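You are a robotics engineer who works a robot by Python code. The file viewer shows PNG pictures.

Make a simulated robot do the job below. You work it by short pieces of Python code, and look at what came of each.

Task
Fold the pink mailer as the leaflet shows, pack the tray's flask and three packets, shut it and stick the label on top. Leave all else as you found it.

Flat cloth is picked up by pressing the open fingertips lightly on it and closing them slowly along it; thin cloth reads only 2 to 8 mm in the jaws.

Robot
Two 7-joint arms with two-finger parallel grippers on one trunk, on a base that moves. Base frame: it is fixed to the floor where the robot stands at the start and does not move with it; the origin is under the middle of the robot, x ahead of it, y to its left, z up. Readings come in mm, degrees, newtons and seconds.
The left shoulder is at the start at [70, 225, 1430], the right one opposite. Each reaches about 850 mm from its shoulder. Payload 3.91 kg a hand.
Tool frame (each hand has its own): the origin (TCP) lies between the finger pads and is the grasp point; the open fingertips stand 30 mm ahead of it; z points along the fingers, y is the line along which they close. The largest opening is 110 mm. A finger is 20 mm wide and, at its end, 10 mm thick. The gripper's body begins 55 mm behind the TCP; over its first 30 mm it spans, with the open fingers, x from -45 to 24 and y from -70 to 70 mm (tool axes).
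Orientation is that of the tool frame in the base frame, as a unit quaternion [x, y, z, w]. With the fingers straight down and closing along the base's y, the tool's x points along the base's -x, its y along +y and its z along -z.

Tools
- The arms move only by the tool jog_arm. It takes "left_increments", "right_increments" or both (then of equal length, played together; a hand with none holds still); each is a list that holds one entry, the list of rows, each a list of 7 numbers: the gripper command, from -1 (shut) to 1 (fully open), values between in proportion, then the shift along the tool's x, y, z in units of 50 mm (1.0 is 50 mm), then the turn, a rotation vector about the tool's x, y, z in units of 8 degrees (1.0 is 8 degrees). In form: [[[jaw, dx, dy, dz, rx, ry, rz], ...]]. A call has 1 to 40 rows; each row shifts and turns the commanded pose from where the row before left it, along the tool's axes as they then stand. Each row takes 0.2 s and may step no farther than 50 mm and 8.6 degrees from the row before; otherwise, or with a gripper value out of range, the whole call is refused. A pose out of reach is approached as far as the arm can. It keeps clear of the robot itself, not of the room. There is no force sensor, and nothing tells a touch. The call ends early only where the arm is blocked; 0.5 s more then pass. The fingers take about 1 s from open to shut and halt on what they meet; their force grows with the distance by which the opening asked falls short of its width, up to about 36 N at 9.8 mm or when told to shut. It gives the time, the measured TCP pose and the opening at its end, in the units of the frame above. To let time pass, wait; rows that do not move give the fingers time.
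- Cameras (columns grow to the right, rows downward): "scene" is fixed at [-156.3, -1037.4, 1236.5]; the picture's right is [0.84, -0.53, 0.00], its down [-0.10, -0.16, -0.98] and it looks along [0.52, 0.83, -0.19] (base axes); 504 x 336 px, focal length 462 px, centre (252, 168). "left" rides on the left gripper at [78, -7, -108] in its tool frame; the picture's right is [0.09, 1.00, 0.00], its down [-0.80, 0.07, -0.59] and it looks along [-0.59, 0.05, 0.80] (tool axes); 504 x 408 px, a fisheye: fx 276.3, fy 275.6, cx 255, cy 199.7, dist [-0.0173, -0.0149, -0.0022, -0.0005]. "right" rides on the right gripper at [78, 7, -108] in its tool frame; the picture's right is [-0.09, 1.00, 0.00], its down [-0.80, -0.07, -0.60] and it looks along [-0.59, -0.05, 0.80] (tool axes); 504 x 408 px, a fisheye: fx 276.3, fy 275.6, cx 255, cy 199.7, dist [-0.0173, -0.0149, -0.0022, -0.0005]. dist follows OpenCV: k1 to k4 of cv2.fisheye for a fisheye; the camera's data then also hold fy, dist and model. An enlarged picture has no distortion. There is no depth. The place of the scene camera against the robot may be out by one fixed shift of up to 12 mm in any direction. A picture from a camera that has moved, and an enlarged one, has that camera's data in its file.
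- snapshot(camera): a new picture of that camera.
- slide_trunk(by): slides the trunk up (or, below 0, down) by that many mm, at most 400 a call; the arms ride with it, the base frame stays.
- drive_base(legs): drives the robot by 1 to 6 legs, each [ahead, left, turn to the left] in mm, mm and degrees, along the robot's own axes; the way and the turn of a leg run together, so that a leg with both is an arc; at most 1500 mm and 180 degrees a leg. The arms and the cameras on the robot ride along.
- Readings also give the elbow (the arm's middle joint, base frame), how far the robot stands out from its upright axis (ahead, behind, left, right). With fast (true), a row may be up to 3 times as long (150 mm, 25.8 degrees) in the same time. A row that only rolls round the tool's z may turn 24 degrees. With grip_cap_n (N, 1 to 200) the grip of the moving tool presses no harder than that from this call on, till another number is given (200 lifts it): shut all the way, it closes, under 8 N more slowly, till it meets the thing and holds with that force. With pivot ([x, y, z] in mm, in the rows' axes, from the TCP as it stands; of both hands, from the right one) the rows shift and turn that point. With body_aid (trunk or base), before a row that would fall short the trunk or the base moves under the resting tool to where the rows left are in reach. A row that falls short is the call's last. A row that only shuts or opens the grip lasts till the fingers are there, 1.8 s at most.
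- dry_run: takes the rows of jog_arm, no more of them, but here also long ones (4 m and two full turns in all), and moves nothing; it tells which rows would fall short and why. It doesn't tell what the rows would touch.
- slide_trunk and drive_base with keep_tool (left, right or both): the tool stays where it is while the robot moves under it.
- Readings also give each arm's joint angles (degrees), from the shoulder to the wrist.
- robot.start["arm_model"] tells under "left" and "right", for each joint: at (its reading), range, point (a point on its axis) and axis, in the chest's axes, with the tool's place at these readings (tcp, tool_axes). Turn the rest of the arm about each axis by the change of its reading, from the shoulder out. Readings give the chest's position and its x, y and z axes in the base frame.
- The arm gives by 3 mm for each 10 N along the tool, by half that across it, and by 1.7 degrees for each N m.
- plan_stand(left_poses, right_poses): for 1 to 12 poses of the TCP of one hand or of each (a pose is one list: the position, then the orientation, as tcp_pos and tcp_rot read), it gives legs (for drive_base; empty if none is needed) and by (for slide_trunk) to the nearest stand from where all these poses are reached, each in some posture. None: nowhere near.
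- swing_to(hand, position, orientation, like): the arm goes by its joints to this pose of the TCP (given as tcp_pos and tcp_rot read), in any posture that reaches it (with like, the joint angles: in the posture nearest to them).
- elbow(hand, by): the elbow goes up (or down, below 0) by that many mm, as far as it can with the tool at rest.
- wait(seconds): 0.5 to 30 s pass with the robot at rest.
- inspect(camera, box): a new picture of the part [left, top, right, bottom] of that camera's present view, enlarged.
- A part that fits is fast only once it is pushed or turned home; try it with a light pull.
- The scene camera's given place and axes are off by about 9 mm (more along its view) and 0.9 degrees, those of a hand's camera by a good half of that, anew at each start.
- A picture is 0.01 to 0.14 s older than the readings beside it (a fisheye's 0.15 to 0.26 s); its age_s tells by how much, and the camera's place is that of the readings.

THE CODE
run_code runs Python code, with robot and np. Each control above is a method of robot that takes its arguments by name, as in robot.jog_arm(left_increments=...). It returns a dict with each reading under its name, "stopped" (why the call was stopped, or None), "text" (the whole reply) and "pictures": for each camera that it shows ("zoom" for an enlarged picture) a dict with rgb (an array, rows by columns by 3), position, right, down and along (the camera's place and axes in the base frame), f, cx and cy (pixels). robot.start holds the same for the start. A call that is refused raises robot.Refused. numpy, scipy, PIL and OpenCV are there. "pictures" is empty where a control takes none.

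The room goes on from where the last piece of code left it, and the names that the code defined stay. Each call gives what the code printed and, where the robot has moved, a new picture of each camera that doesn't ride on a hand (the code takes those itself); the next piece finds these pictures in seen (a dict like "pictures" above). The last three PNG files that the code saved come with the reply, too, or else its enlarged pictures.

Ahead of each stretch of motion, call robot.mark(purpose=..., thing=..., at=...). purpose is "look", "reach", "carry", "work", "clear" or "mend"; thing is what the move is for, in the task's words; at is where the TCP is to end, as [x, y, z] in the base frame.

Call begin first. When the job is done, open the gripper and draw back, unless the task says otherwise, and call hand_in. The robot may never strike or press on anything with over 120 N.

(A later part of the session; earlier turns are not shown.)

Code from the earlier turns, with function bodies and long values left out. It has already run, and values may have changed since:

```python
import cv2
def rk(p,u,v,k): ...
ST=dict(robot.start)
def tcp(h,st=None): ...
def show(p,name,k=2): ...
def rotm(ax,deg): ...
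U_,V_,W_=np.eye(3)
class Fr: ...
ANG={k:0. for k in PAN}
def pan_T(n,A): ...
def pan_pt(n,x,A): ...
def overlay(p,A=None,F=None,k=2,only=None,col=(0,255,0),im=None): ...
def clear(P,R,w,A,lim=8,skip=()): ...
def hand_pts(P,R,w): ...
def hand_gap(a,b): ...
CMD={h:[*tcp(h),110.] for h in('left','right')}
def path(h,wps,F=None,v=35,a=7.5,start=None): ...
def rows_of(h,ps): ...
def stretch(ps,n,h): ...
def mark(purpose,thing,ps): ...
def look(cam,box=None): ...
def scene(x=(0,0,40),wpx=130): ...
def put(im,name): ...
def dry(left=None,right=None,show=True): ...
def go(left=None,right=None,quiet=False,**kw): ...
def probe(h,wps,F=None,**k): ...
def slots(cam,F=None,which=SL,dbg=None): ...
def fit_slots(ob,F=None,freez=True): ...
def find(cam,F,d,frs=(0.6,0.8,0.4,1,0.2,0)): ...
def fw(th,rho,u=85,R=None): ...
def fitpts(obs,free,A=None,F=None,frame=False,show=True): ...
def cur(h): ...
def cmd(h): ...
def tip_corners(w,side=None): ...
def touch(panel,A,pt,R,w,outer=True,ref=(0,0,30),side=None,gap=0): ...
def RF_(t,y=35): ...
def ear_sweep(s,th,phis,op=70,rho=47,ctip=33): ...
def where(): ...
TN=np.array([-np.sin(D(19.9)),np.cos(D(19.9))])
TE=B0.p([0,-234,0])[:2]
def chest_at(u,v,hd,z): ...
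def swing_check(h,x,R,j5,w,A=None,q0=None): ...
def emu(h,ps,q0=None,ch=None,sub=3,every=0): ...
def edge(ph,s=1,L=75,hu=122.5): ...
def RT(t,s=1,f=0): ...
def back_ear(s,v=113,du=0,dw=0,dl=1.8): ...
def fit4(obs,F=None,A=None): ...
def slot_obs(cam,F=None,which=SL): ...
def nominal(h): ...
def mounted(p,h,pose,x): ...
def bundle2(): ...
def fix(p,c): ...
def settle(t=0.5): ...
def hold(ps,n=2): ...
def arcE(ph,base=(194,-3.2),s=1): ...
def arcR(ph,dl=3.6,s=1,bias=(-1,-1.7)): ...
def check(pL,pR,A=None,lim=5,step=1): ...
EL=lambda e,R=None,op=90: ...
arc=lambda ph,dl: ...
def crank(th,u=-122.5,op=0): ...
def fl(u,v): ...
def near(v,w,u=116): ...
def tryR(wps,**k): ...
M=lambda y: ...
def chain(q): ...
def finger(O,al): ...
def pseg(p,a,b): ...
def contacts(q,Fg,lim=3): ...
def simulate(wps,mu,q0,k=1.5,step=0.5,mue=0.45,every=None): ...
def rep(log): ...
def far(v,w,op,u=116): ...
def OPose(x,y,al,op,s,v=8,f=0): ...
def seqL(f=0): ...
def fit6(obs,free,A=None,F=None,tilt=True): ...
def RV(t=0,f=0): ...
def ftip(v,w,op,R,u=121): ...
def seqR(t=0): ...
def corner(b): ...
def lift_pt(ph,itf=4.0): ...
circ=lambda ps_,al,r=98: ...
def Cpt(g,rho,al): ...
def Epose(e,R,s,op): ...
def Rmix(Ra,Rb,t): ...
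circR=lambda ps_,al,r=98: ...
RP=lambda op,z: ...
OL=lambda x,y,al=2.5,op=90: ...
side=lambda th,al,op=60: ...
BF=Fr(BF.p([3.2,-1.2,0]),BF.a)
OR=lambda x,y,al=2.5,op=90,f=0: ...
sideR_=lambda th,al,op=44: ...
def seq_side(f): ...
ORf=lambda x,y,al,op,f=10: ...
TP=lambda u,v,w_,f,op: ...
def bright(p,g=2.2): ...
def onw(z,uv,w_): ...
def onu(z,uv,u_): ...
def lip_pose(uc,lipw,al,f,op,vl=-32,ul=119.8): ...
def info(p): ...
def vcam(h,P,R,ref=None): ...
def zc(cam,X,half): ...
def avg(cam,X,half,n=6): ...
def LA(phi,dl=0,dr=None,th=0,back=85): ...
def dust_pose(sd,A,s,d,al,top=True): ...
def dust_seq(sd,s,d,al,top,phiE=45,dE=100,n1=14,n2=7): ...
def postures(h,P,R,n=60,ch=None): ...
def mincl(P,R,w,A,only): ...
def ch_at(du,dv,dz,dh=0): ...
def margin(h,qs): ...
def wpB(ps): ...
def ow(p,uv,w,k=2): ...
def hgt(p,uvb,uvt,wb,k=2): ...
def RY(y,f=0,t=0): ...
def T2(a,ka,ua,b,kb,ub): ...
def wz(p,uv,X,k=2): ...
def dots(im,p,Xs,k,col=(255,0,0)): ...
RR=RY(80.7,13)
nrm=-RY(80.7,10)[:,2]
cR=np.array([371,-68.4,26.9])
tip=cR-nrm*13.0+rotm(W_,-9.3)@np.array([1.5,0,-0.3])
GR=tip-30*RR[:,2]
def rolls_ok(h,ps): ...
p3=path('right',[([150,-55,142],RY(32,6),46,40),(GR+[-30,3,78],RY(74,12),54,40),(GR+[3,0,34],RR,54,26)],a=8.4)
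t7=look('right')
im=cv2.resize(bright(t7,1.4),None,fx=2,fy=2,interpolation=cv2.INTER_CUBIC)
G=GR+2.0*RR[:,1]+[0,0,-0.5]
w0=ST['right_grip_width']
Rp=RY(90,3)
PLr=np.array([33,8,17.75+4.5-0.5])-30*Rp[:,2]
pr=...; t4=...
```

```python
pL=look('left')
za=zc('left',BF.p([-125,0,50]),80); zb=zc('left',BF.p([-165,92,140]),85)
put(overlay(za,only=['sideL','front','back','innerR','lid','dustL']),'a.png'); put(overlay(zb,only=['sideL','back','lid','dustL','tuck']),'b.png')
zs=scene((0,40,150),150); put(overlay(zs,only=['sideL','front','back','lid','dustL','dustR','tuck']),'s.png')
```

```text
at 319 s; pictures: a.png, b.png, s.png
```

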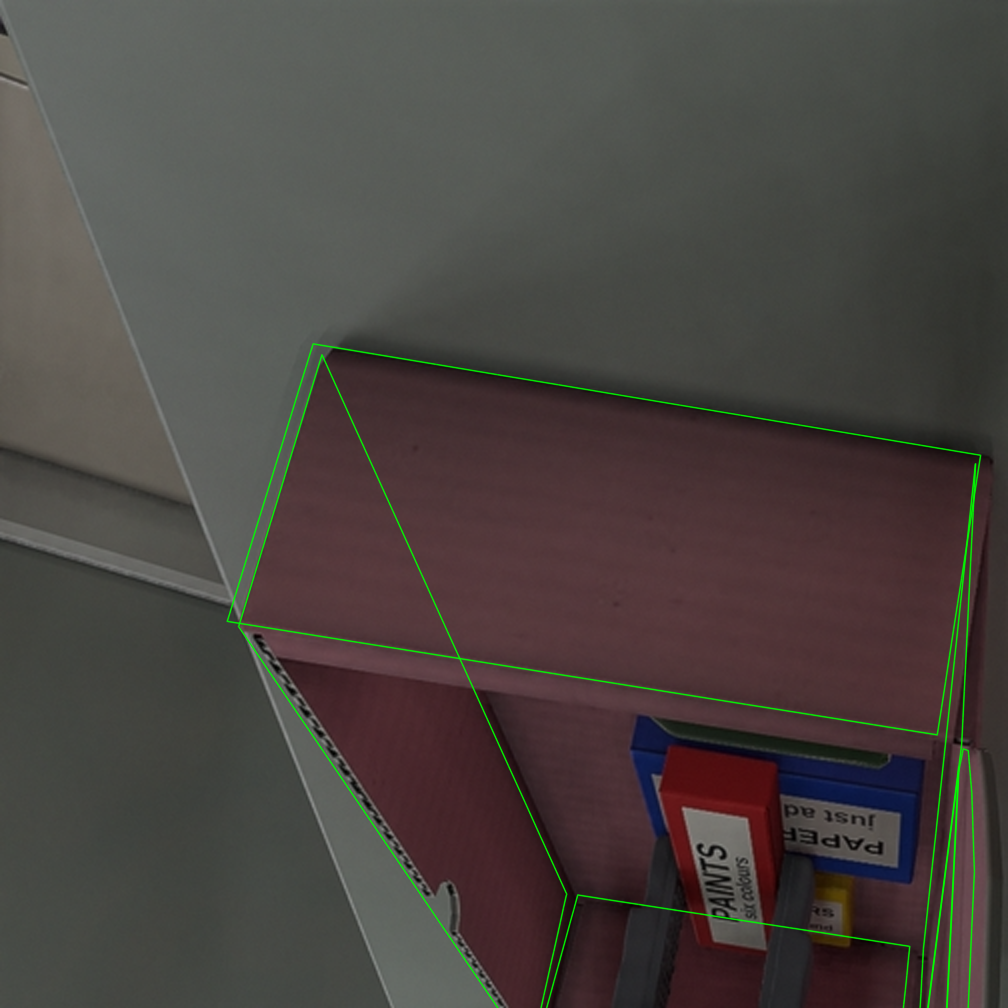

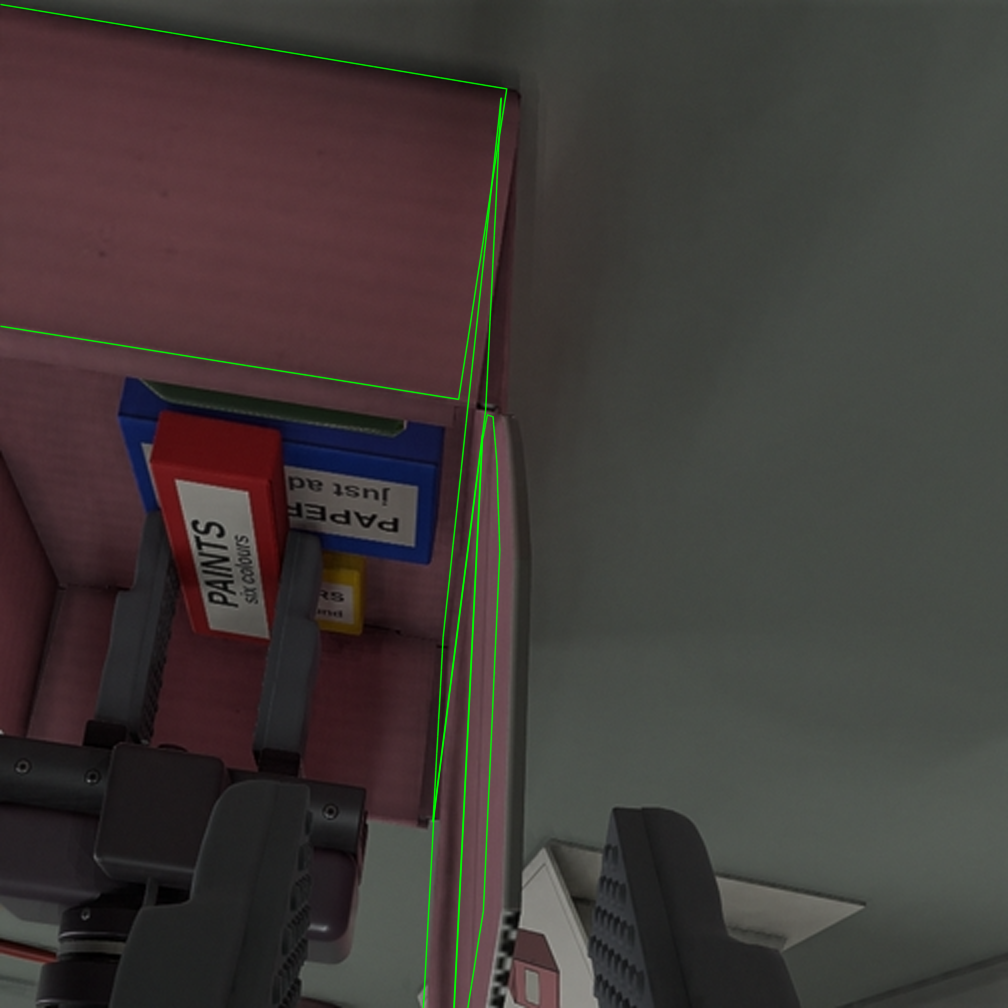

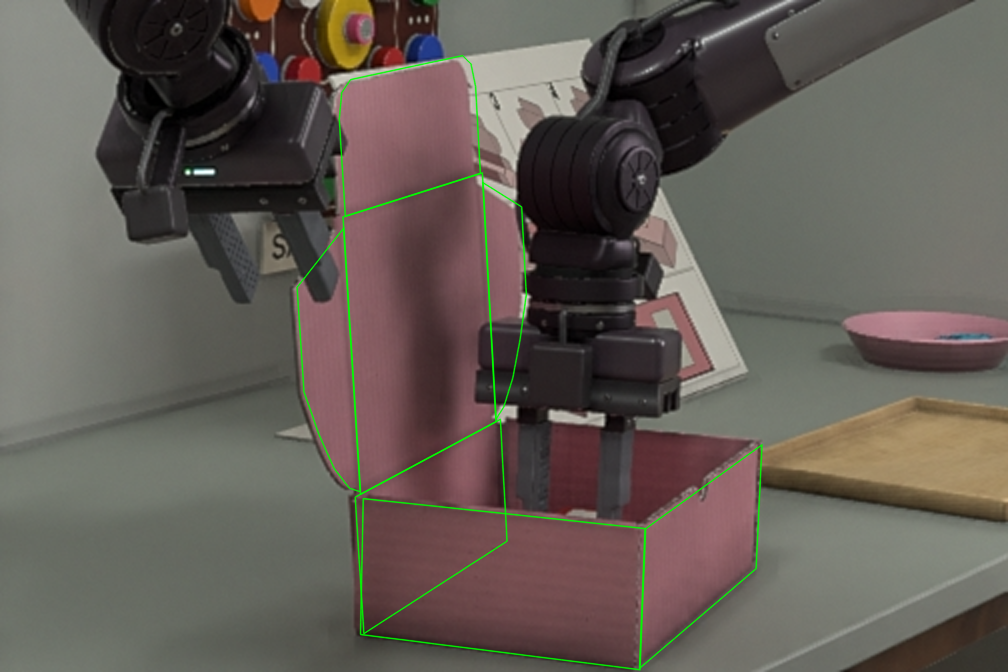

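```python
obs=[(za,2,'sideL',(-125,-80),(328,354)),(za,2,'sideL',(-125,80),(992,463)),(za,2,'sideL',(-202.5,-80),(240,624)),(za,2,'sideL',(-202.5,80),(950,738)),
(zb,2,'dustL',(-184.5,282),(511,912)),(zb,2,'dustL',(-130,163),(515,425)),(zb,2,'back',(-122.5,156.5),(488,408)),(za,2,'front',(-122.5,-155.5),(257,636)),
(t4,2,'sideR',(202.5,-80),(929,55)),(t4,2,'sideR',(202.5,80),(61,143)),(t4,2,'back',(122.5,156.5),(53,164))]
A1,H1,_=fit6(obs,['back','lid','front'],tilt=False)
print('leaflet TL',T2(zs,2,(330,77),pL,2,(0,0))[0] if False else '', 'BL',ow(zb,(548,843),-1.25),'foot',ow(zb,(865,905),-1.25),'BR',ow(zs,(748,372),-1.25),'foot s',ow(zs,(276,435),-1.25))
o,d=rk(zs,330,77,2); print([BF.i(o+d*t).round() for t in(1850,1950,2050,2150)])
```

```text
{'back': 85.3, 'lid': -1.1, 'front': 90.5} [ 1.6  2.5 -0.2  0. ] res [0.6 0.2 0.8 0.8 0.8 3.4 2.5 0.6 2.4 1.4 2.2]
leaflet TL  BL [342.8 150.1  -1.2] foot [366.7 340.3  -1.2] BR [773.7  95.1  -1.2] foot s [366.2 339.   -1.2]
[array([ 25., 164., 293.]), array([118., 201., 285.]), array([210., 239., 276.]), array([302., 276., 267.])]
at 319 s; pictures: none, as the robot has not moved
```

```python
AL_,HL,_=fit6([o for o in obs[:8] if o[3]!=(-130,163)],['back','lid','front'],tilt=False)
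BF=H1; ANG.update(back=85.3,lid=-1.1,front=91)
offL=BF.i(HL.p([-150,90,180]))-[-150,90,180]; print('offL',offL)
BK=85.3; PH0=-5.8
def LA(phi,dl=0,dr=None,th=0,back=None):
    back=BK if back is None else back
    A=dict(ANG); A.update(back=back,lid=phi+90-back,dustL=dl,dustR=dl if dr is None else dr,tuck=th); return A
RPU=RY(90,35)
def push_pose(A,s=100,d=56,off=0,R=None):
    R=RPU if R is None else R
    C=pan_pt('dustR',[114.5+d,156.5+s,-1.25-off],A)
    # fingertip corner: away from the camera side, on the front finger's outer face
    sy=-np.sign(R[:,1]@V_)
    return C-R@np.array([-10,sy*9.0,30]),R
for dl in(0,30,60,90,100):
    A=LA(PH0,dl); P,R=push_pose(A); print(dl,P.round(),clear(P,R,0,A,lim=10))
for ph in(10,25,42):
    A=LA(ph,100); P,R=push_pose(A); print(ph,P.round(),clear(P,R,0,A,lim=10))
G=BF.i(CMD['right'][0]); Rp=BF.R.T@CMD['right'][1]
P0,_=push_pose(LA(PH0),off=10)
pr=[(CMD['right'][0],CMD['right'][1],44)]
pr=pr+path('right',[(G+[0,0,28],Rp,44,15),(G+[10,0,80],RY(90,6),40,28)],start=pr[-1])
p3=path('right',[([130,10,195],RY(90,20),16,38),([205,55,236],RY(90,31),0,36),(P0+[26,-6,36],RPU,0,32),(P0+[8,0,12],RPU,0,20),(P0,RPU,0,16)],start=pr[-1])
check(None,pr+p3,LA(PH0),lim=14)
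dry(None,pr+p3)
```

```text
{'back': 86.7, 'lid': -3.5, 'front': 90.4} [1.  3.6 0.4 0. ] res [0.4 0.9 0.9 0.2 0.3 0.9 0.5]
offL [-1.3806807  -0.24391552  0.        ]
0 [196. 106. 195.] {'dustR/tip+1': -2.7, 'dustR/fin+1': 2.1, 'dustR/tip-1': 6.9, 'dustR/fin-1': 7.1}
30 [189.  78. 198.] {'dustR/tip+1': 0.7, 'dustR/fin+1': 4.5, 'dustR/tip-1': 7.9}
60 [169.  57. 200.] {'dustR/tip+1': 0.9, 'dustR/tip-1': 4.8}
90 [141.  49. 201.] {'dustR/tip+1': 0.3, 'dustR/tip-1': 0.0}
100 [131.  49. 201.] {'dustR/tip+1': -0.6, 'dustR/tip-1': -2.0}
10 [131.  22. 185.] {'dustR/tip+1': 0.4, 'dustR/tip-1': -1.6}
25 [131.   2. 163.] {'dustR/tip+1': -0.7, 'dustR/tip-1': -1.4}
42 [131. -14. 133.] {'dustR/tip+1': -0.2, 'dustR/tip-1': -1.2}
0 r [33.  6. 52.] 44 low 21 {} gap 197
1 r [33.  6. 66.] 44 low 35 {} gap 197
2 r [33.  6. 80.] 44 low 49 {} gap 198
3 r [ 38.   6. 106.] 42 low 75 {} gap 207
4 r [ 43.   6. 132.] 40 low 101 {} gap 211
5 r [ 72.   7. 153.] 32 low 121 {} gap 243
6 r [101.   9. 174.] 24 low 142 {} gap 278
7 r [130.  10. 195.] 16 low 163 {} gap 315
8 r [155.  25. 209.] 11 low 177 {} gap 340
9 r [180.  40. 222.] 5 low 191 {} gap 362
10 r [205.  55. 236.] 0 low 205 {} gap 385
11 r [213.  82. 233.] 0 low 203 {'dustR/tip-1': 11.9} gap 393
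12 r [222. 110. 230.] 0 low 200 {} gap 401
13 r [213. 113. 218.] 0 low 188 {'dustR/tip+1': 4.4, 'dustR/tip-1': 13.9} gap 392
14 r [204. 116. 206.] 0 low 176 {'dustR/tip+1': 6.9} gap 384
15 r [196. 116. 194.] 0 low 164 {'dustR/tip+1': 6.9, 'dustR/fin+1': 3.0} gap 376
every row is in reach
at 319 s; pictures: scene
```

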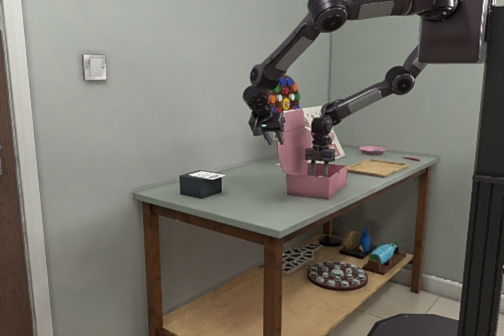

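```python
PH0=-6.2; SG,DG,ALG=105,73,42
def Lpose(A):
    P,R=dust_pose(-1,A,SG,DG,ALG,False); return P+offL,R
mark('clear','red packet',pr); go(None,pr,quiet=True)
P0,_=push_pose(LA(PH0),off=13)
p3=path('right',[([130,10,195],RY(90,20),16,38),([215,58,238],RY(90,31),0,36),(P0+[34,2,38],RPU,0,34),(P0,RPU,0,20)])
Pg,Rg=Lpose(LA(PH0))
pl=path('left',[(Pg-30*Rg[:,2],Rg,28,12),(Pg,Rg,22,10)])
n=len(p3); pl=[CMD['left']]*0+stretch(pl,n,'left')
check(pl,p3,LA(PH0),lim=10,step=2)
robot.mark(purpose='reach',thing='dust flaps of the pink mailer',at=[float(x) for x in BF.p(Pg).round(1)])
go(hold(pl,2),hold(p3,2))
pL=look('left'); pR=look('right')
put(overlay(pL,LA(PH0),only=['sideL','back','lid','dustL','tuck']),'l.png'); put(overlay(pR,LA(PH0),only=['sideR','back','lid','dustR','tuck']),'r.png')
zs=scene((0,40,170),170); show(zs,'s.png',2)
```

```text
0 l [-228.   91.  223.] 33 low 192 {} r [ 72.   7. 153.] 32 low 121 {} gap 240
2 l [-219.   95.  215.] 31 low 183 {} r [130.  10. 195.] 16 low 163 {} gap 306
4 l [-211.   98.  206.] 29 low 175 {} r [187.  42. 224.] 5 low 192 {} gap 348
6 l [-203.   98.  198.] 26 low 166 {} r [222.  90. 235.] 0 low 204 {} gap 375
8 l [-196.   97.  190.] 24 low 158 {} r [219. 121. 219.] 0 low 189 {} gap 363
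10 l [-189.   96.  182.] 22 low 151 {'dustL/tip+1': 9.5, 'dustL/fin+1': 9.5, 'dustL/tip-1': 10.0, 'dustL/fin-1': 10.0} r [196. 119. 194.] 0 low 164 {'dustR/tip+1': 9.7, 'dustR/fin+1': 5.2} gap 332
left tcp [-187.2   98.   179.7] err [ 1.7  1.6 -2. ] [0.  0.2 0.1] w 21.8 q [73.7, 32.3, -123.3, 52.0, -19.8, 47.7, 51.3]
right tcp [195.7 119.2 192.7] err [-0.2 -0.1 -1.3] [-0.2  0.3 -0.1] w 0.0 q [71.2, 13.1, -127.8, 20.5, -31.4, 61.2, 34.8]
clock 327.2 chest z 1438.1 base [1200.2, -131.4, 116.6]
at 327 s; pictures: scene, l.png, r.png, s.png
```

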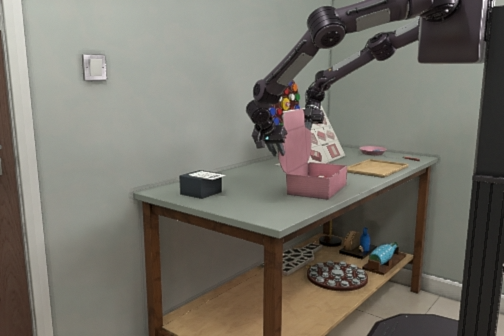

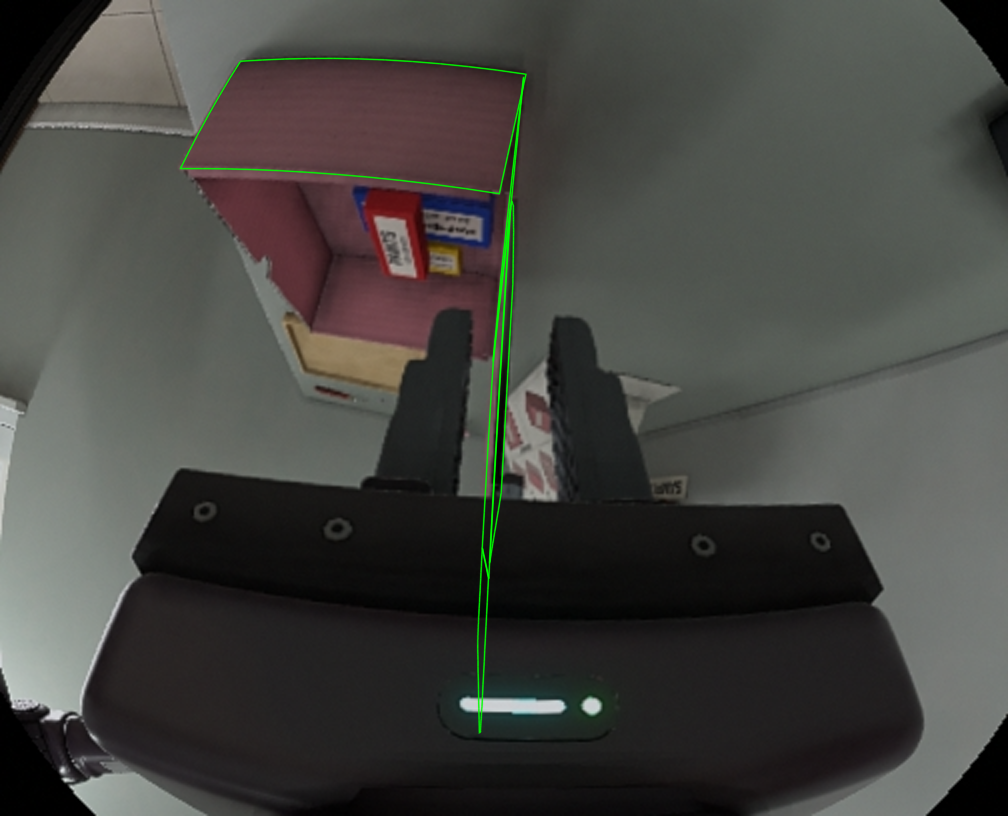

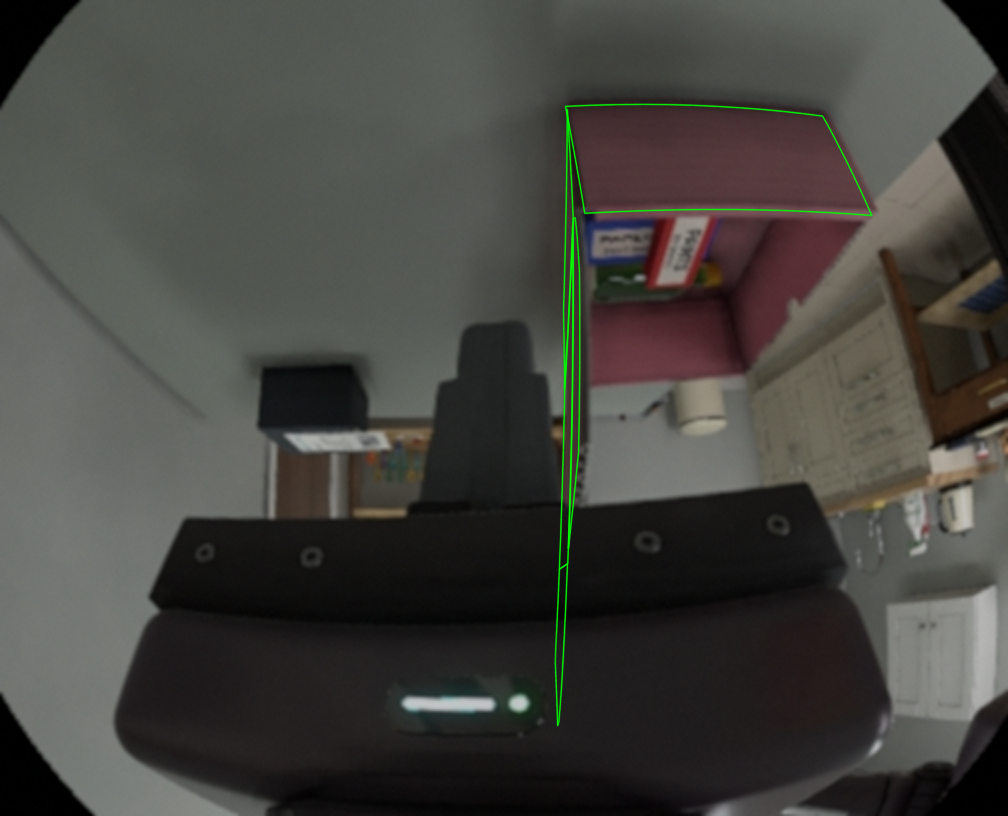

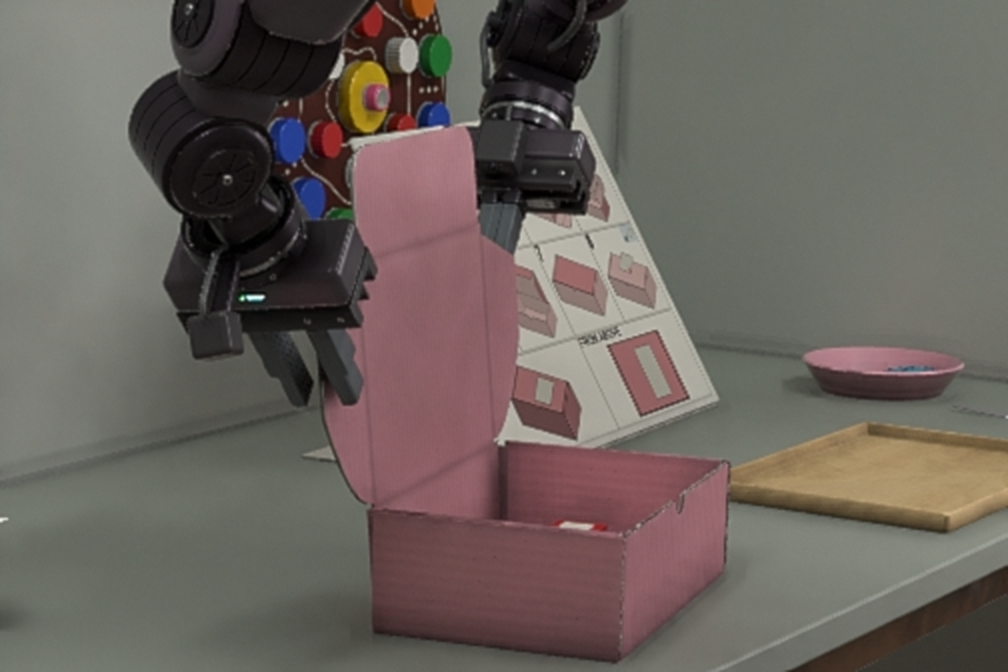

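```python
OPL=0.6
eL=np.array([0.8,0.8,-1.0])   # half the present reading offset
def LP(A,op=None):
    P,R=dust_pose(-1,A,104,72.5,ALG,False); return (*BF.pose(P+np.array([-0.7,0,0])-eL,R),OPL if op is None else op)
def RP(A,off=0): return (*BF.pose(*push_pose(A,off=off)),0)
dls=[0,3,9,16,23,30,37,44,51,58,65,72,78,84,89,94,98,100]
phs=[PH0]*11+[-5,-3,0,3,6,9,12]
seq=[LA(p,d) for p,d in zip(phs,dls)]
offs=np.interp(dls,[0,9,25,100],[5,2,0,0])
pl=[LP(A) for A in seq]; pr=[RP(A,o) for A,o in zip(seq,offs)]
seq2=[LA(p,100) for p in(17,22,27,32,36,39,42)]
pl2=[LP(A) for A in seq2]; pr2=[RP(A) for A in seq2]
print(rolls_ok('left',pl+pl2),rolls_ok('right',pr+pr2))
dry(pl+pl2,pr+pr2)
for A,a,b in list(zip(seq+seq2,pl+pl2,pr+pr2))[::3]:
    sa=(BF.i(a[0]),BF.R.T@a[1],2.5); sb=(BF.i(b[0]),BF.R.T@b[1],0)
    print(A['dustL'],round(A['lid']+A['back']-90),sa[0].round(),clear(*sa,A,lim=10,skip=('dustL',)),sb[0].round(),clear(*sb,A,lim=10,skip=('dustR',)),round(hand_gap(sa,sb)))
qs=emu('left',pl+pl2,every=4); qs=emu('right',pr+pr2,every=4)
```

```text
(np.float64(7.101986228566028), np.float64(11.005147978055682)) (np.float64(0.0), np.float64(9.971749355077689))
every row is in reach
0 -6 [-188.   96.  182.] {} [196. 111. 195.] {} 332
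16 -6 [-186.   76.  184.] {} [194.  92. 197.] {} 325
37 -6 [-174.   52.  186.] {} [185.  73. 199.] {} 305
58 -6 [-154.   35.  188.] {} [171.  59. 201.] {} 272
78 -3 [-131.   19.  186.] {} [153.  45. 199.] {} 217
94 6 [-111.    2.  174.] {} [137.  28. 190.] {} 173
100 17 [-103.  -14.  157.] {} [131.  12. 176.] {} 155
100 32 [-103.  -31.  129.] {} [131.  -6. 152.] {} 155
100 42 [-103.  -38.  108.] {} [131. -14. 133.] {} 154
0 [-188.   96.  182.] [  74.   32. -123.   51.  -20.   48.   51.] 0.0
4 [-183.   68.  185.] [  71.   47. -114.   77.  -17.   19.   66.] 0.0
8 [-162.   40.  188.] [  66.   52. -109.   95.  -13.  -15.   86.] 0.2
12 [-131.   19.  186.] [  59.   44. -106.  101.  -12.  -49.  106.] 0.2
16 [-106.   -3.  170.] [  57.   29. -118.   95.   12.  -74.  112.] 0.2
20 [-103.  -26.  138.] [  62.    8. -146.   82.   16.  -89.  141.] 0.2
24 [-103.  -38.  108.] [  51.   -2. -146.   63.  -13.  -98.  172.] 13.2
0 [196. 111. 195.] [  73.   16. -126.   26.  -34.   58.   32.] 0.0
4 [192.  85. 198.] [  75.   25. -119.   43.  -38.   47.   30.] 0.1
8 [176.  63. 200.] [  76.   30. -116.   54.  -39.   40.   31.] 0.0
12 [153.  45. 199.] [  76.   33. -114.   62.  -38.   34.   33.] 0.0
16 [133.  24. 186.] [  74.   34. -113.   67.  -36.   29.   35.] 0.0
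20 [131.  -0. 160.] [  70.   36. -113.   69.  -34.   26.   34.] 0.0
24 [131. -14. 133.] [  67.   35. -113.   67.  -31.   26.   33.] 0.0
at 327 s; pictures: scene
```

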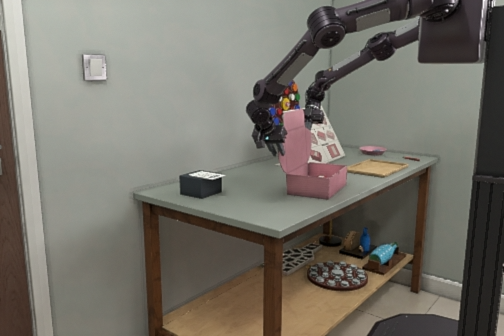

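```python
p0=[LP(seq[0],8),LP(seq[0]),LP(seq[0]),LP(seq[0])]
r0=[RP(seq[0],o) for o in(11,9,7,6)]
mark('work','dust flaps of the pink mailer',pl)
go(p0,r0,quiet=True,grip_cap_n=200); print(ST['left_grip_width'])
go(hold(pl[1:],2),hold(pr[1:],2))
A=seq[-1]
pL=look('left'); pR=look('right')
put(overlay(pL,A,only=['sideL','innerL','front','back','lid','dustL','tuck']),'l.png'); put(overlay(pR,A,only=['sideR','back','lid','dustR','tuck']),'r.png')
zs=scene((0,20,150),150); put(overlay(zs,A,only=['sideL','back','lid','dustR','dustL','tuck']),'s.png')
```

```text
2.0
left tcp [-100.8   -6.   167.5] err [2.6 0.9 2.3] [-0.2 -1.5  0.4] w 2.1 q [58.2, 26.2, -122.9, 93.2, 18.0, -76.4, 115.5]
right tcp [131.2  17.8 182.6] err [-0.2 -1.6  0.2] [-0.2  0.4 -0.1] w 0.0 q [72.2, 35.3, -111.0, 68.2, -36.8, 27.7, 33.9]
clock 332.8 chest z 1439.0 base [1200.2, -131.5, 116.6]
at 333 s; pictures: scene, l.png, r.png, s.png
```

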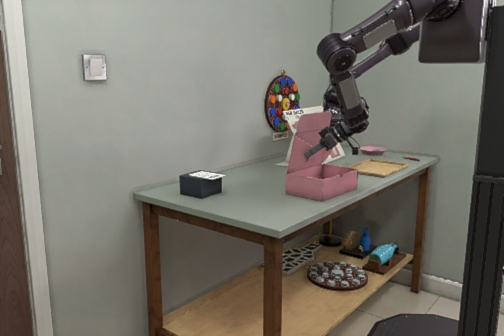

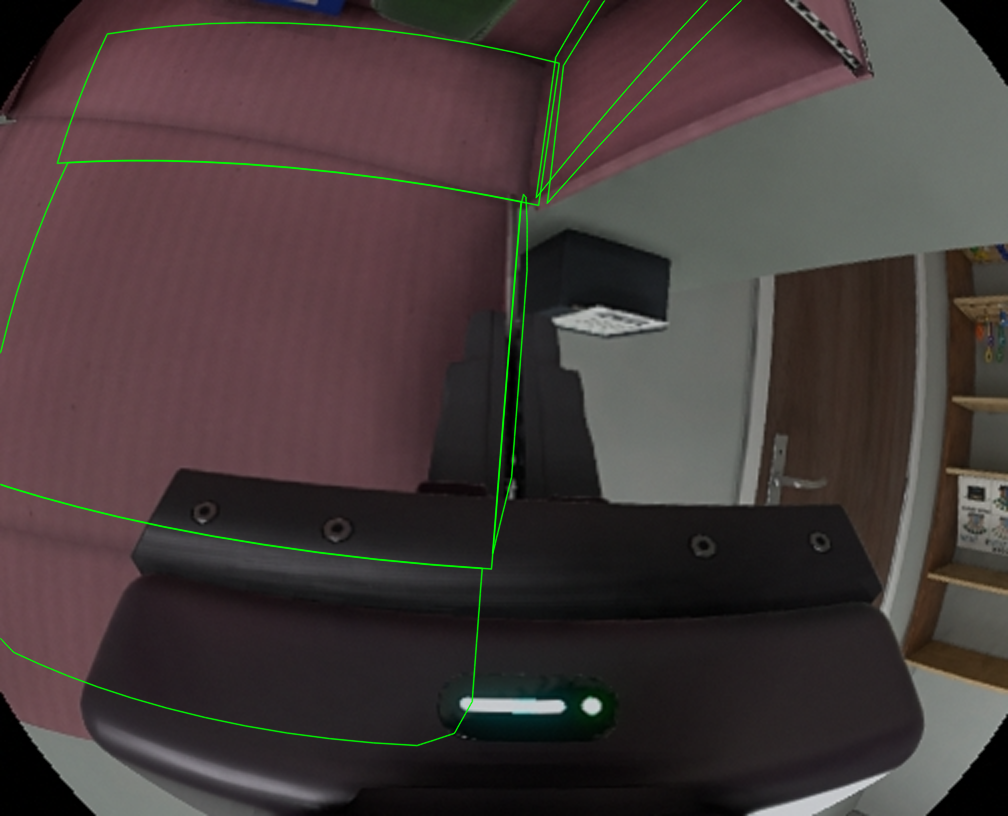

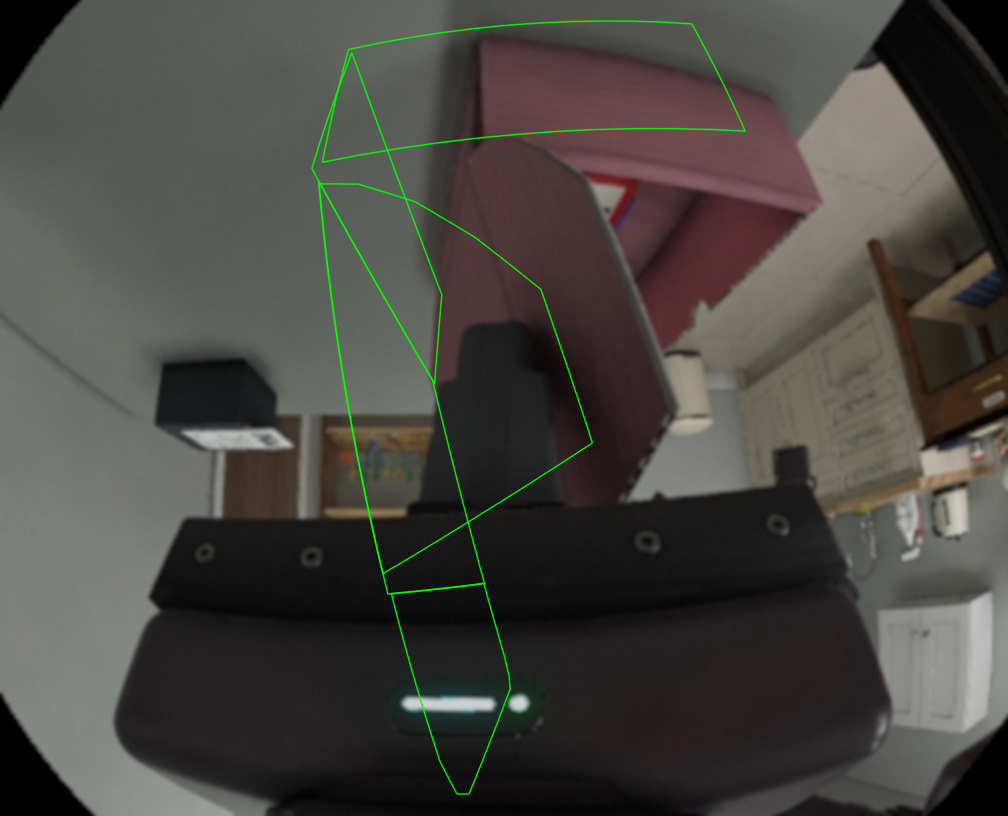

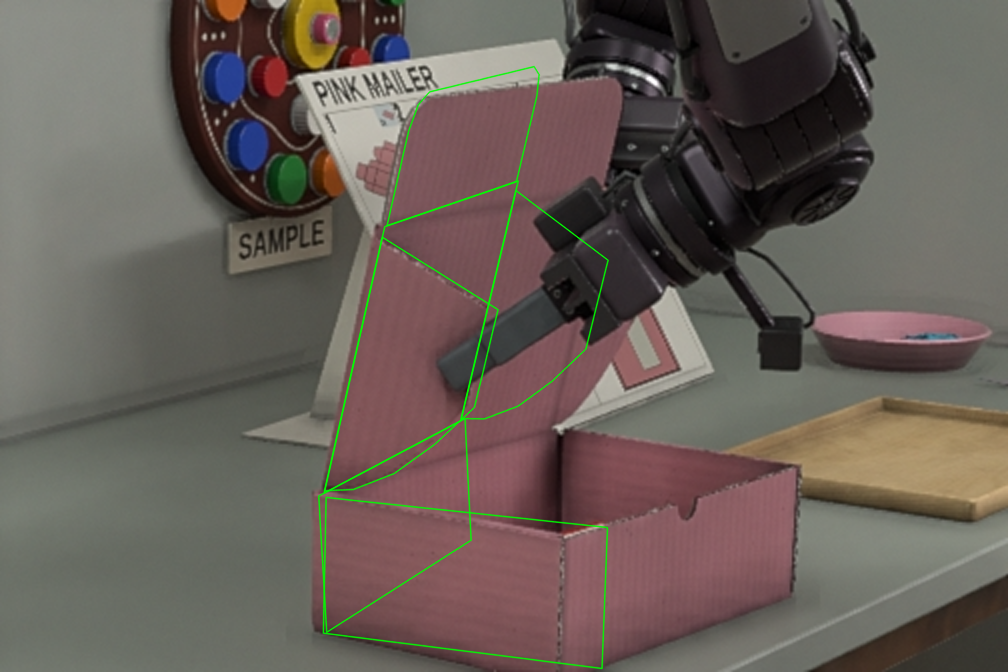

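```python
zs=scene((0,0,140),165); show(zs,'s.png',2)
pR=look('right'); put(cv2.resize(bright(pR,1.5),None,fx=2,fy=2,interpolation=cv2.INTER_CUBIC),'r.png')
pL=look('left'); put(cv2.resize(bright(pL,1.5),None,fx=2,fy=2,interpolation=cv2.INTER_CUBIC),'l.png')
```

```text
at 333 s; pictures: s.png, r.png, l.png
```

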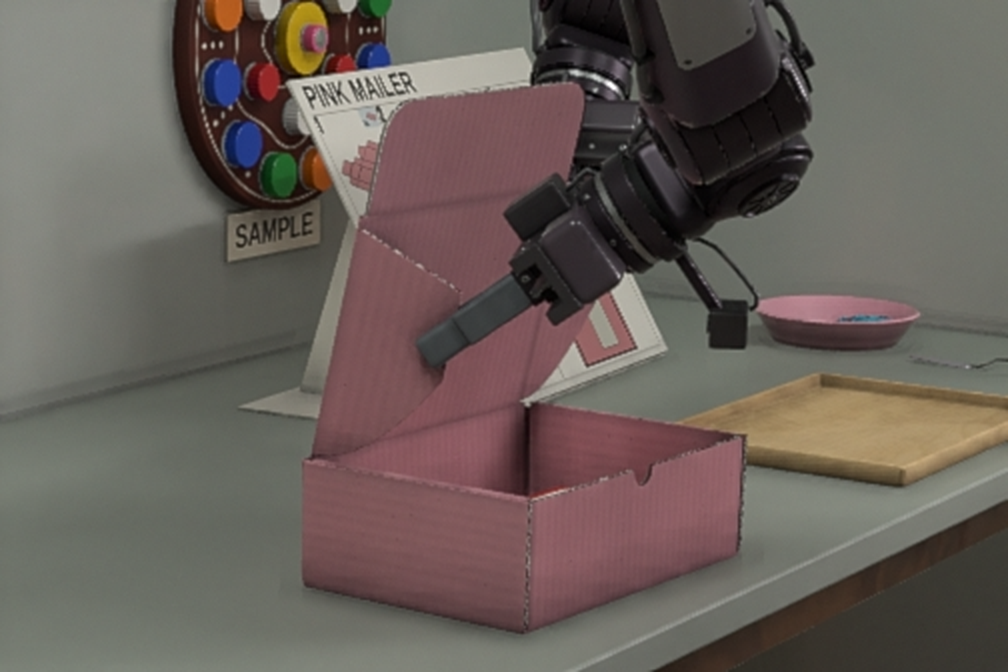

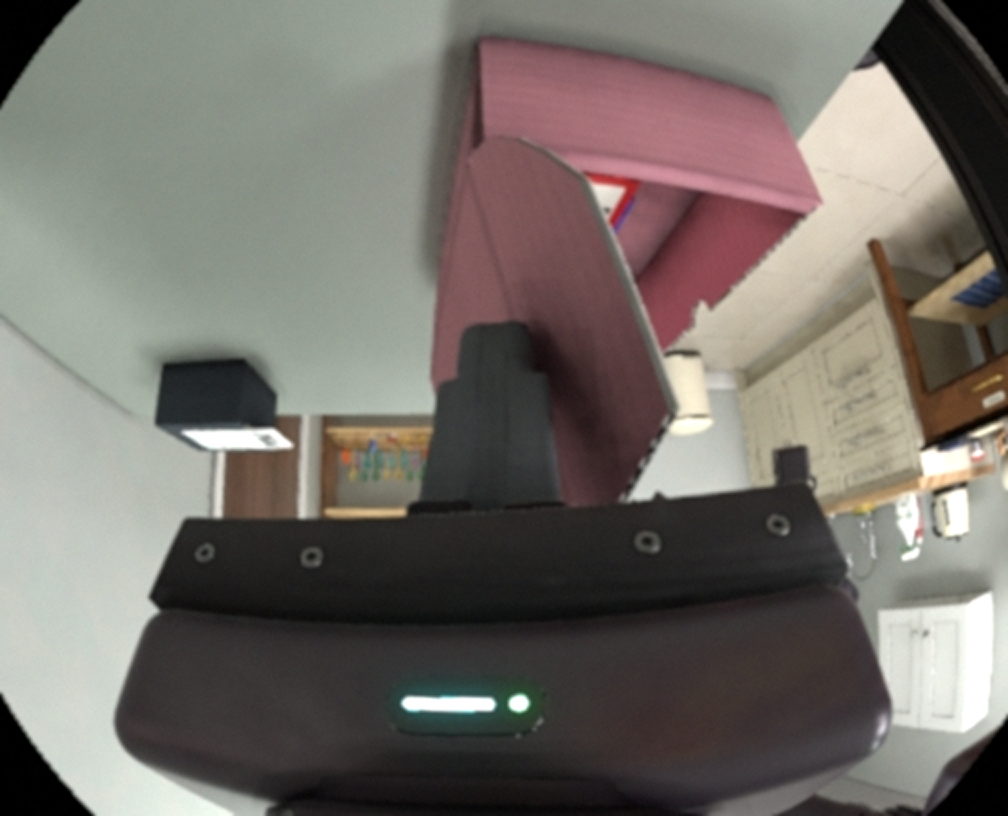

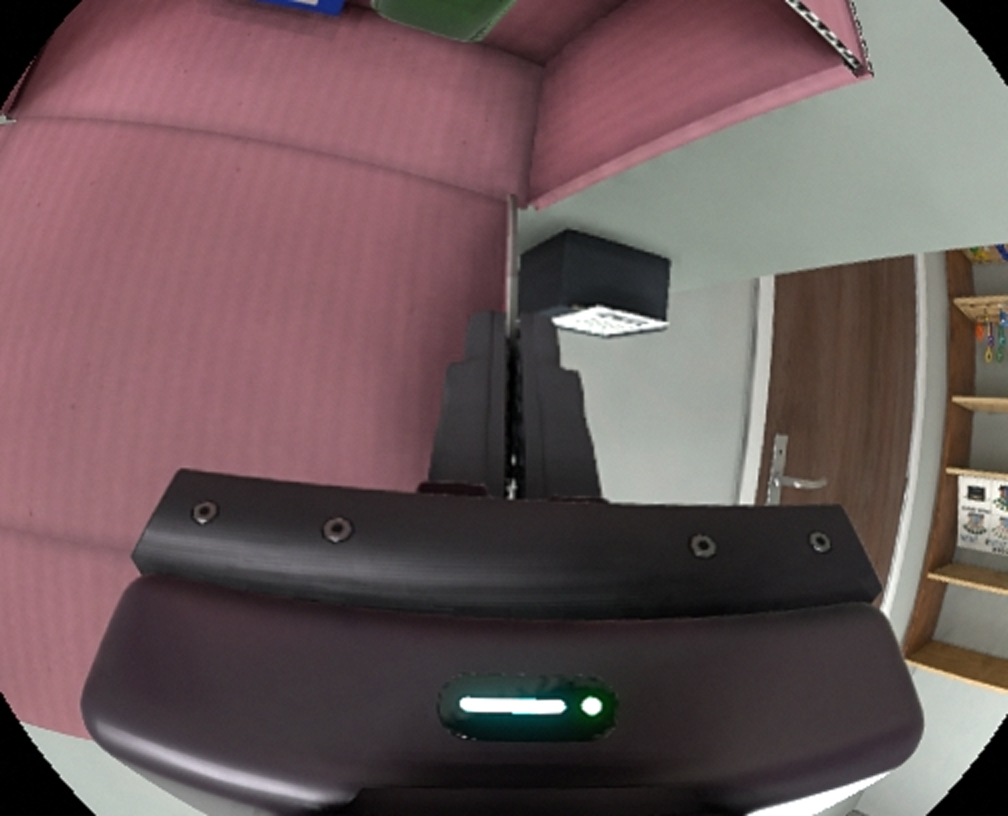

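```python
obs=[(zs,2,'sideL',(-125,80),(304,585)),(zs,2,'sideL',(-125,-80),(522,632)),(zs,2,'sideL',(-202.5,-80),(527,498)),(zs,2,'sideL',(-202.5,80),(304,461)),(zs,2,'sideR',(202.5,-80),(746,435)),(zs,2,'sideR',(125,-80),(740,551)),
(zs,2,'lid',(-114.5,311),(361,216)),(zs,2,'dustL',(-184.5,282),(460,291)),(zs,2,'back',(122.5,156.5),(529,403)),
(pR,2,'sideR',(125,80),(481,39)),(pR,2,'sideR',(125,-80),(769,97)),(pR,2,'sideR',(202.5,-80),(821,203)),(pR,2,'dustR',(184.5,282),(673,412)),(pR,2,'dustR',(184.5,226),(585,176)),(pR,2,'lid',(114.5,158),(469,163)),
(pL,2,'sideL',(-202.5,-80),(872,75)),(pL,2,'sideL',(-202.5,80),(536,208)),(pL,2,'back',(122.5,156.5),(8,118)),(pL,2,'floor',(-118,78),(545,68))]
A0_=LA(12,114,45); F0=Fr(BF.p([-25,-28,0]),BF.a-14)
A1,H1,t_=fit6(obs,['back','lid','dustL','dustR'],A0_,F0,tilt=True)
print(H1.a-BF.a,BF.i(H1.o))
put(overlay(pR,A1,H1,only=['sideR','back','lid','dustR','tuck']),'r.png'); put(overlay(zs,A1,H1,only=['sideL','front','back','lid','dustR','dustL','tuck']),'s.png')
def in_panel(n,X,A,F):
    R,t=pan_T(n,A); return (F.i(X)-t)@R
P,R=tcp('right')
for x in(-10,10):
    for y in(-9,9): print(x,y,(in_panel('dustR',P+R@np.array([x,y,30]),A1,H1)-[114.5,156.5,0]).round(1))
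P,R=tcp('left'); print('L',(in_panel('dustL',P,A1,H1)-[-114.5,156.5,0]).round(1))
```

```text
{'back': 86.7, 'lid': 15.0, 'dustL': 109.8, 'dustR': 0.5} [ 1.7  4.6 -1.6  0.2] res [0.3 1.5 2.7 1.4 0.8 1.  1.7 1.1 2.6 1.8 2.  2.8 2.7 1.4 1.8 1.8 1.3 2.2
 3.1]
-15.574336486309903 [-22.21136051 -23.97839158   0.        ]
-10 -9 [ -5.1  84.8 -17.2]
-10 9 [-0.1 88.3 -0.3]
10 -9 [ 10.6  72.5 -19.2]
10 9 [15.6 76.1 -2.3]
L [-74.8 105.9   9.1]
at 333 s; pictures: r.png, s.png
```

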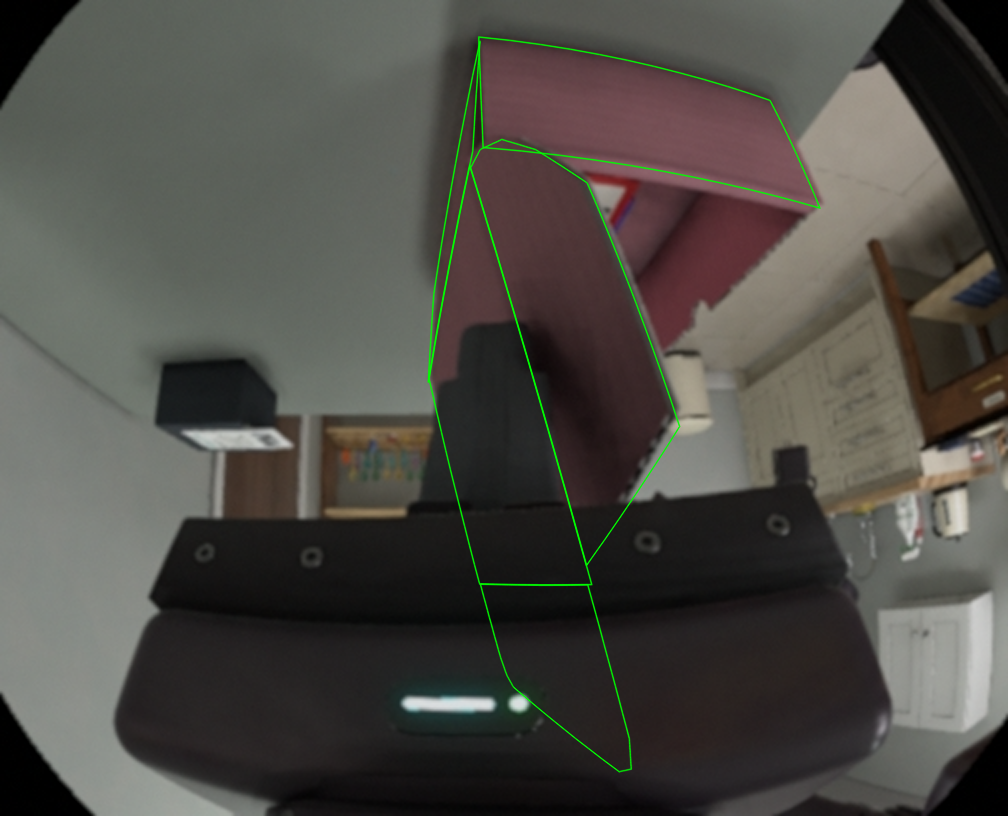

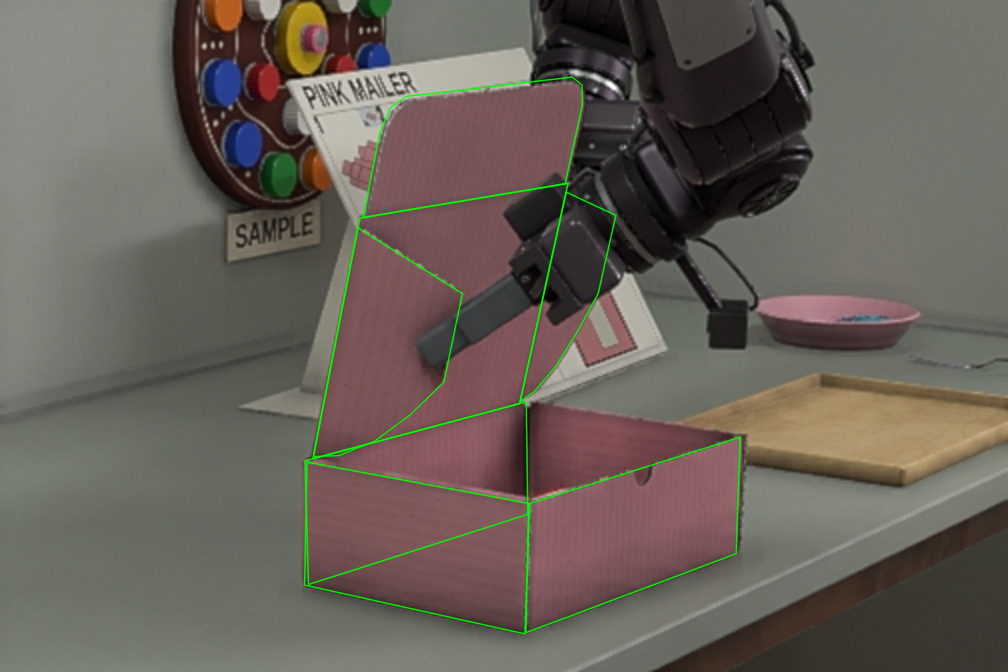

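```python
BFold=BF; BF=H1; BK=86.3; PH1=11.8; ANG.update(LA(PH1,115,0.5)); where()
print('table edge v at u',[(u,round(float(((TE-BF.p([u,0,0])[:2])@TN)/(BF.R[:2,1]@TN)))) for u in(-300,-112,0,112,400)])
SR,DR,ALR=137,56,20
def RPn(A,op,back=0,nrm=0):
    P,R=dust_pose(1,A,SR,DR,ALR,False); n=pan_T('dustR',A)[0][:,2]
    return P-back*R[:,2]-nrm*n,R,op
A=LA(PH1,115,0.5); G=BF.i(CMD['right'][0]); Rc=BF.R.T@CMD['right'][1]; n_=pan_T('dustR',A)[0][:,2]
Pa,Ra,_=RPn(A,0,26,24)
p3=path('right',[(G-14*Rc[:,2]-9*n_,Rc,0,18),(Pa,Ra,0,22),(*RPn(A,24,40,6),20),(*RPn(A,28,30,0),14),(*RPn(A,24,0,0),11)],a=6)
check(None,p3,A,lim=9)
# L's grip in the new frame
Pm,Rm_=CMD['left']; 
```

```text
robot in box frame [  95. -457.] 10.2 shoulders [[-136.0, -425.0, 657.0], [307.0, -346.0, 657.0]] gap to table edge -331
table edge v at u [(-300, -149), (-112, -138), (0, -131), (112, -124), (400, -107)]
0 r [140.  89. 189.] 0 low 159 {'lid/tip+1': 7.1, 'dustR/tip+1': 6.3} gap 160
1 r [144.  94. 196.] 0 low 165 {} gap 166
2 r [151.  90. 205.] 0 low 173 {} gap 170
3 r [158.  86. 213.] 0 low 182 {} gap 174
4 r [165.  82. 222.] 0 low 190 {} gap 180
5 r [173.  78. 231.] 0 low 199 {} gap 180
6 r [180.  74. 240.] 0 low 207 {} gap 181
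7 r [182.  64. 245.] 12 low 211 {'dustR/tip+1': 8.0} gap 180
8 r [184.  54. 249.] 24 low 214 {} gap 181
9 r [181.  50. 239.] 28 low 203 {} gap 173
10 r [177.  52. 230.] 27 low 194 {} gap 168
11 r [174.  54. 221.] 25 low 185 {} gap 164
12 r [170.  56. 211.] 24 low 176 {} gap 159
Traceback (most recent call last):
  File "code211", line 12, in <module>
    Pm,Rm_=CMD['left'];
    ^^^^^^
ValueError: too many values to unpack (expected 2)
at 333 s; pictures: none, as the robot has not moved
```

```python
def carry(n,Aa,Ab,pose,F=None):
    """move a base-frame pose along with panel n from angles Aa to Ab"""
    F=F or BF; P,R=F.i(pose[0]),F.R.T@pose[1]; Ra,ta=pan_T(n,Aa); Rb,tb=pan_T(n,Ab); T=Rb@Ra.T
    return (*F.pose(T@(P-ta)+tb,T@R),pose[2])
AL0=LA(PH1,115.6,0); CL0=tuple(CMD['left'])
print('L cmd in flap',(in_panel('dustL',CL0[0],AL0,BF)-[-114.5,156.5,0]).round(1),(pan_T('dustL',AL0)[0].T@BF.R.T@CL0[1]).round(3))
drs=np.r_[np.linspace(0,98,15)[1:],[100]*1]; dlsL=np.interp(drs,[0,60,100],[115.6,112,100])
seq=[LA(PH1,a,b) for a,b in zip(dlsL,drs)]
seq2=[LA(p,d,d) for p,d in((17,100),(22,100),(27,100),(32,99),(36,97),(39,95),(42,94))]
def RB_(A,op=OPL): P,R,_=RPn(A,op); return (*BF.pose(P,R),op)
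pl=[carry('dustL',AL0,A,CL0) for A in seq+seq2]; pr=[RB_(A) for A in seq+seq2]
dry([CL0]*len(p3)+pl,p3+pr)
for A,a,b in list(zip(seq+seq2,pl,pr))[2::3]+[(seq2[-1],pl[-1],pr[-1])]:
    sa=(BF.i(a[0]),BF.R.T@a[1],2.5); sb=(BF.i(b[0]),BF.R.T@b[1],2.5)
    print(round(A['dustR']),round(A['lid']+A['back']-90),sa[0].round(),clear(*sa,A,lim=12,skip=('dustL',)),sb[0].round(),clear(*sb,A,lim=12,skip=('dustR',)),round(hand_gap(sa,sb)),hand_pts(*sa)[:,2].min().round())
qs=emu('left',pl,every=5); qs=emu('right',p3+pr,every=4)
```

```text
L cmd in flap [-76.4 104.2  -1.5] [[-0.729  0.006  0.684]
 [-0.683  0.052 -0.728]
 [-0.04  -0.999 -0.034]]
every row is in reach
21 12 [-84.  -6. 165.] {} [167.  36. 207.] {} 142 135.0
42 12 [-86.  -7. 165.] {} [156.  19. 204.] {} 116 134.0
63 12 [-88.  -8. 165.] {} [140.   7. 201.] {} 95 134.0
84 12 [-96. -10. 164.] {} [120.   1. 200.] {} 83 133.0
100 12 [-103.  -11.  164.] {} [105.   2. 200.] {} 68 132.0
100 27 [-103.  -31.  136.] {} [105. -27. 174.] {} 68 68.0
95 39 [-109.  -41.  110.] {} [110. -46. 149.] {} 87 17.0
94 42 [-111.  -42.  104.] {} [111. -49. 142.] {} 91 4.0
0 [-83.  -6. 165.] [  58.   26. -124.   93.   17.  -77.  115.] 0.0
5 [-86.  -7. 165.] [  60.   26. -126.   93.   18.  -75.  115.] 0.0
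10 [-94.  -9. 164.] [  65.   26. -134.   95.   21.  -71.  114.] 0.1
15 [-103.  -19.  155.] [  64.   22. -146.   91.   46.  -68.   99.] 0.1
20 [-109.  -41.  110.] [  32.   15. -137.   51.   83.  -45.   74.] 0.1
21 [-111.  -42.  104.] [  27.   13. -132.   42.   83.  -39.   76.] 0.0
0 [140.  89. 189.] [  73.   35. -111.   67.  -38.   29.   34.] 0.0
4 [165.  82. 222.] [  77.   46. -109.   87.  -38.    6.   44.] 0.2
8 [184.  54. 249.] [  80.   54. -109.  103.  -41.  -10.   52.] 0.0
12 [170.  56. 211.] [  76.   49. -111.   97.  -36.  -11.   50.] 0.0
16 [164.  30. 206.] [  69.   52. -108.  106.  -30.  -28.   74.] 0.1
20 [146.  11. 202.] [  61.   48. -103.  109.  -30.  -47.  101.] 0.2
24 [120.   1. 200.] [ 49.  38. -88. 105. -45. -64. 132.] 0.0
28 [105.  -9. 192.] [ 45.  32. -88. 102. -43. -76. 146.] 0.0
32 [108. -41. 156.] [  62.   17. -130.   96.  -20.  -88.  161.] 0.0
34 [111. -49. 142.] [  61.   11. -138.   92.  -18.  -92.  165.] 0.2
at 333 s; pictures: scene
```

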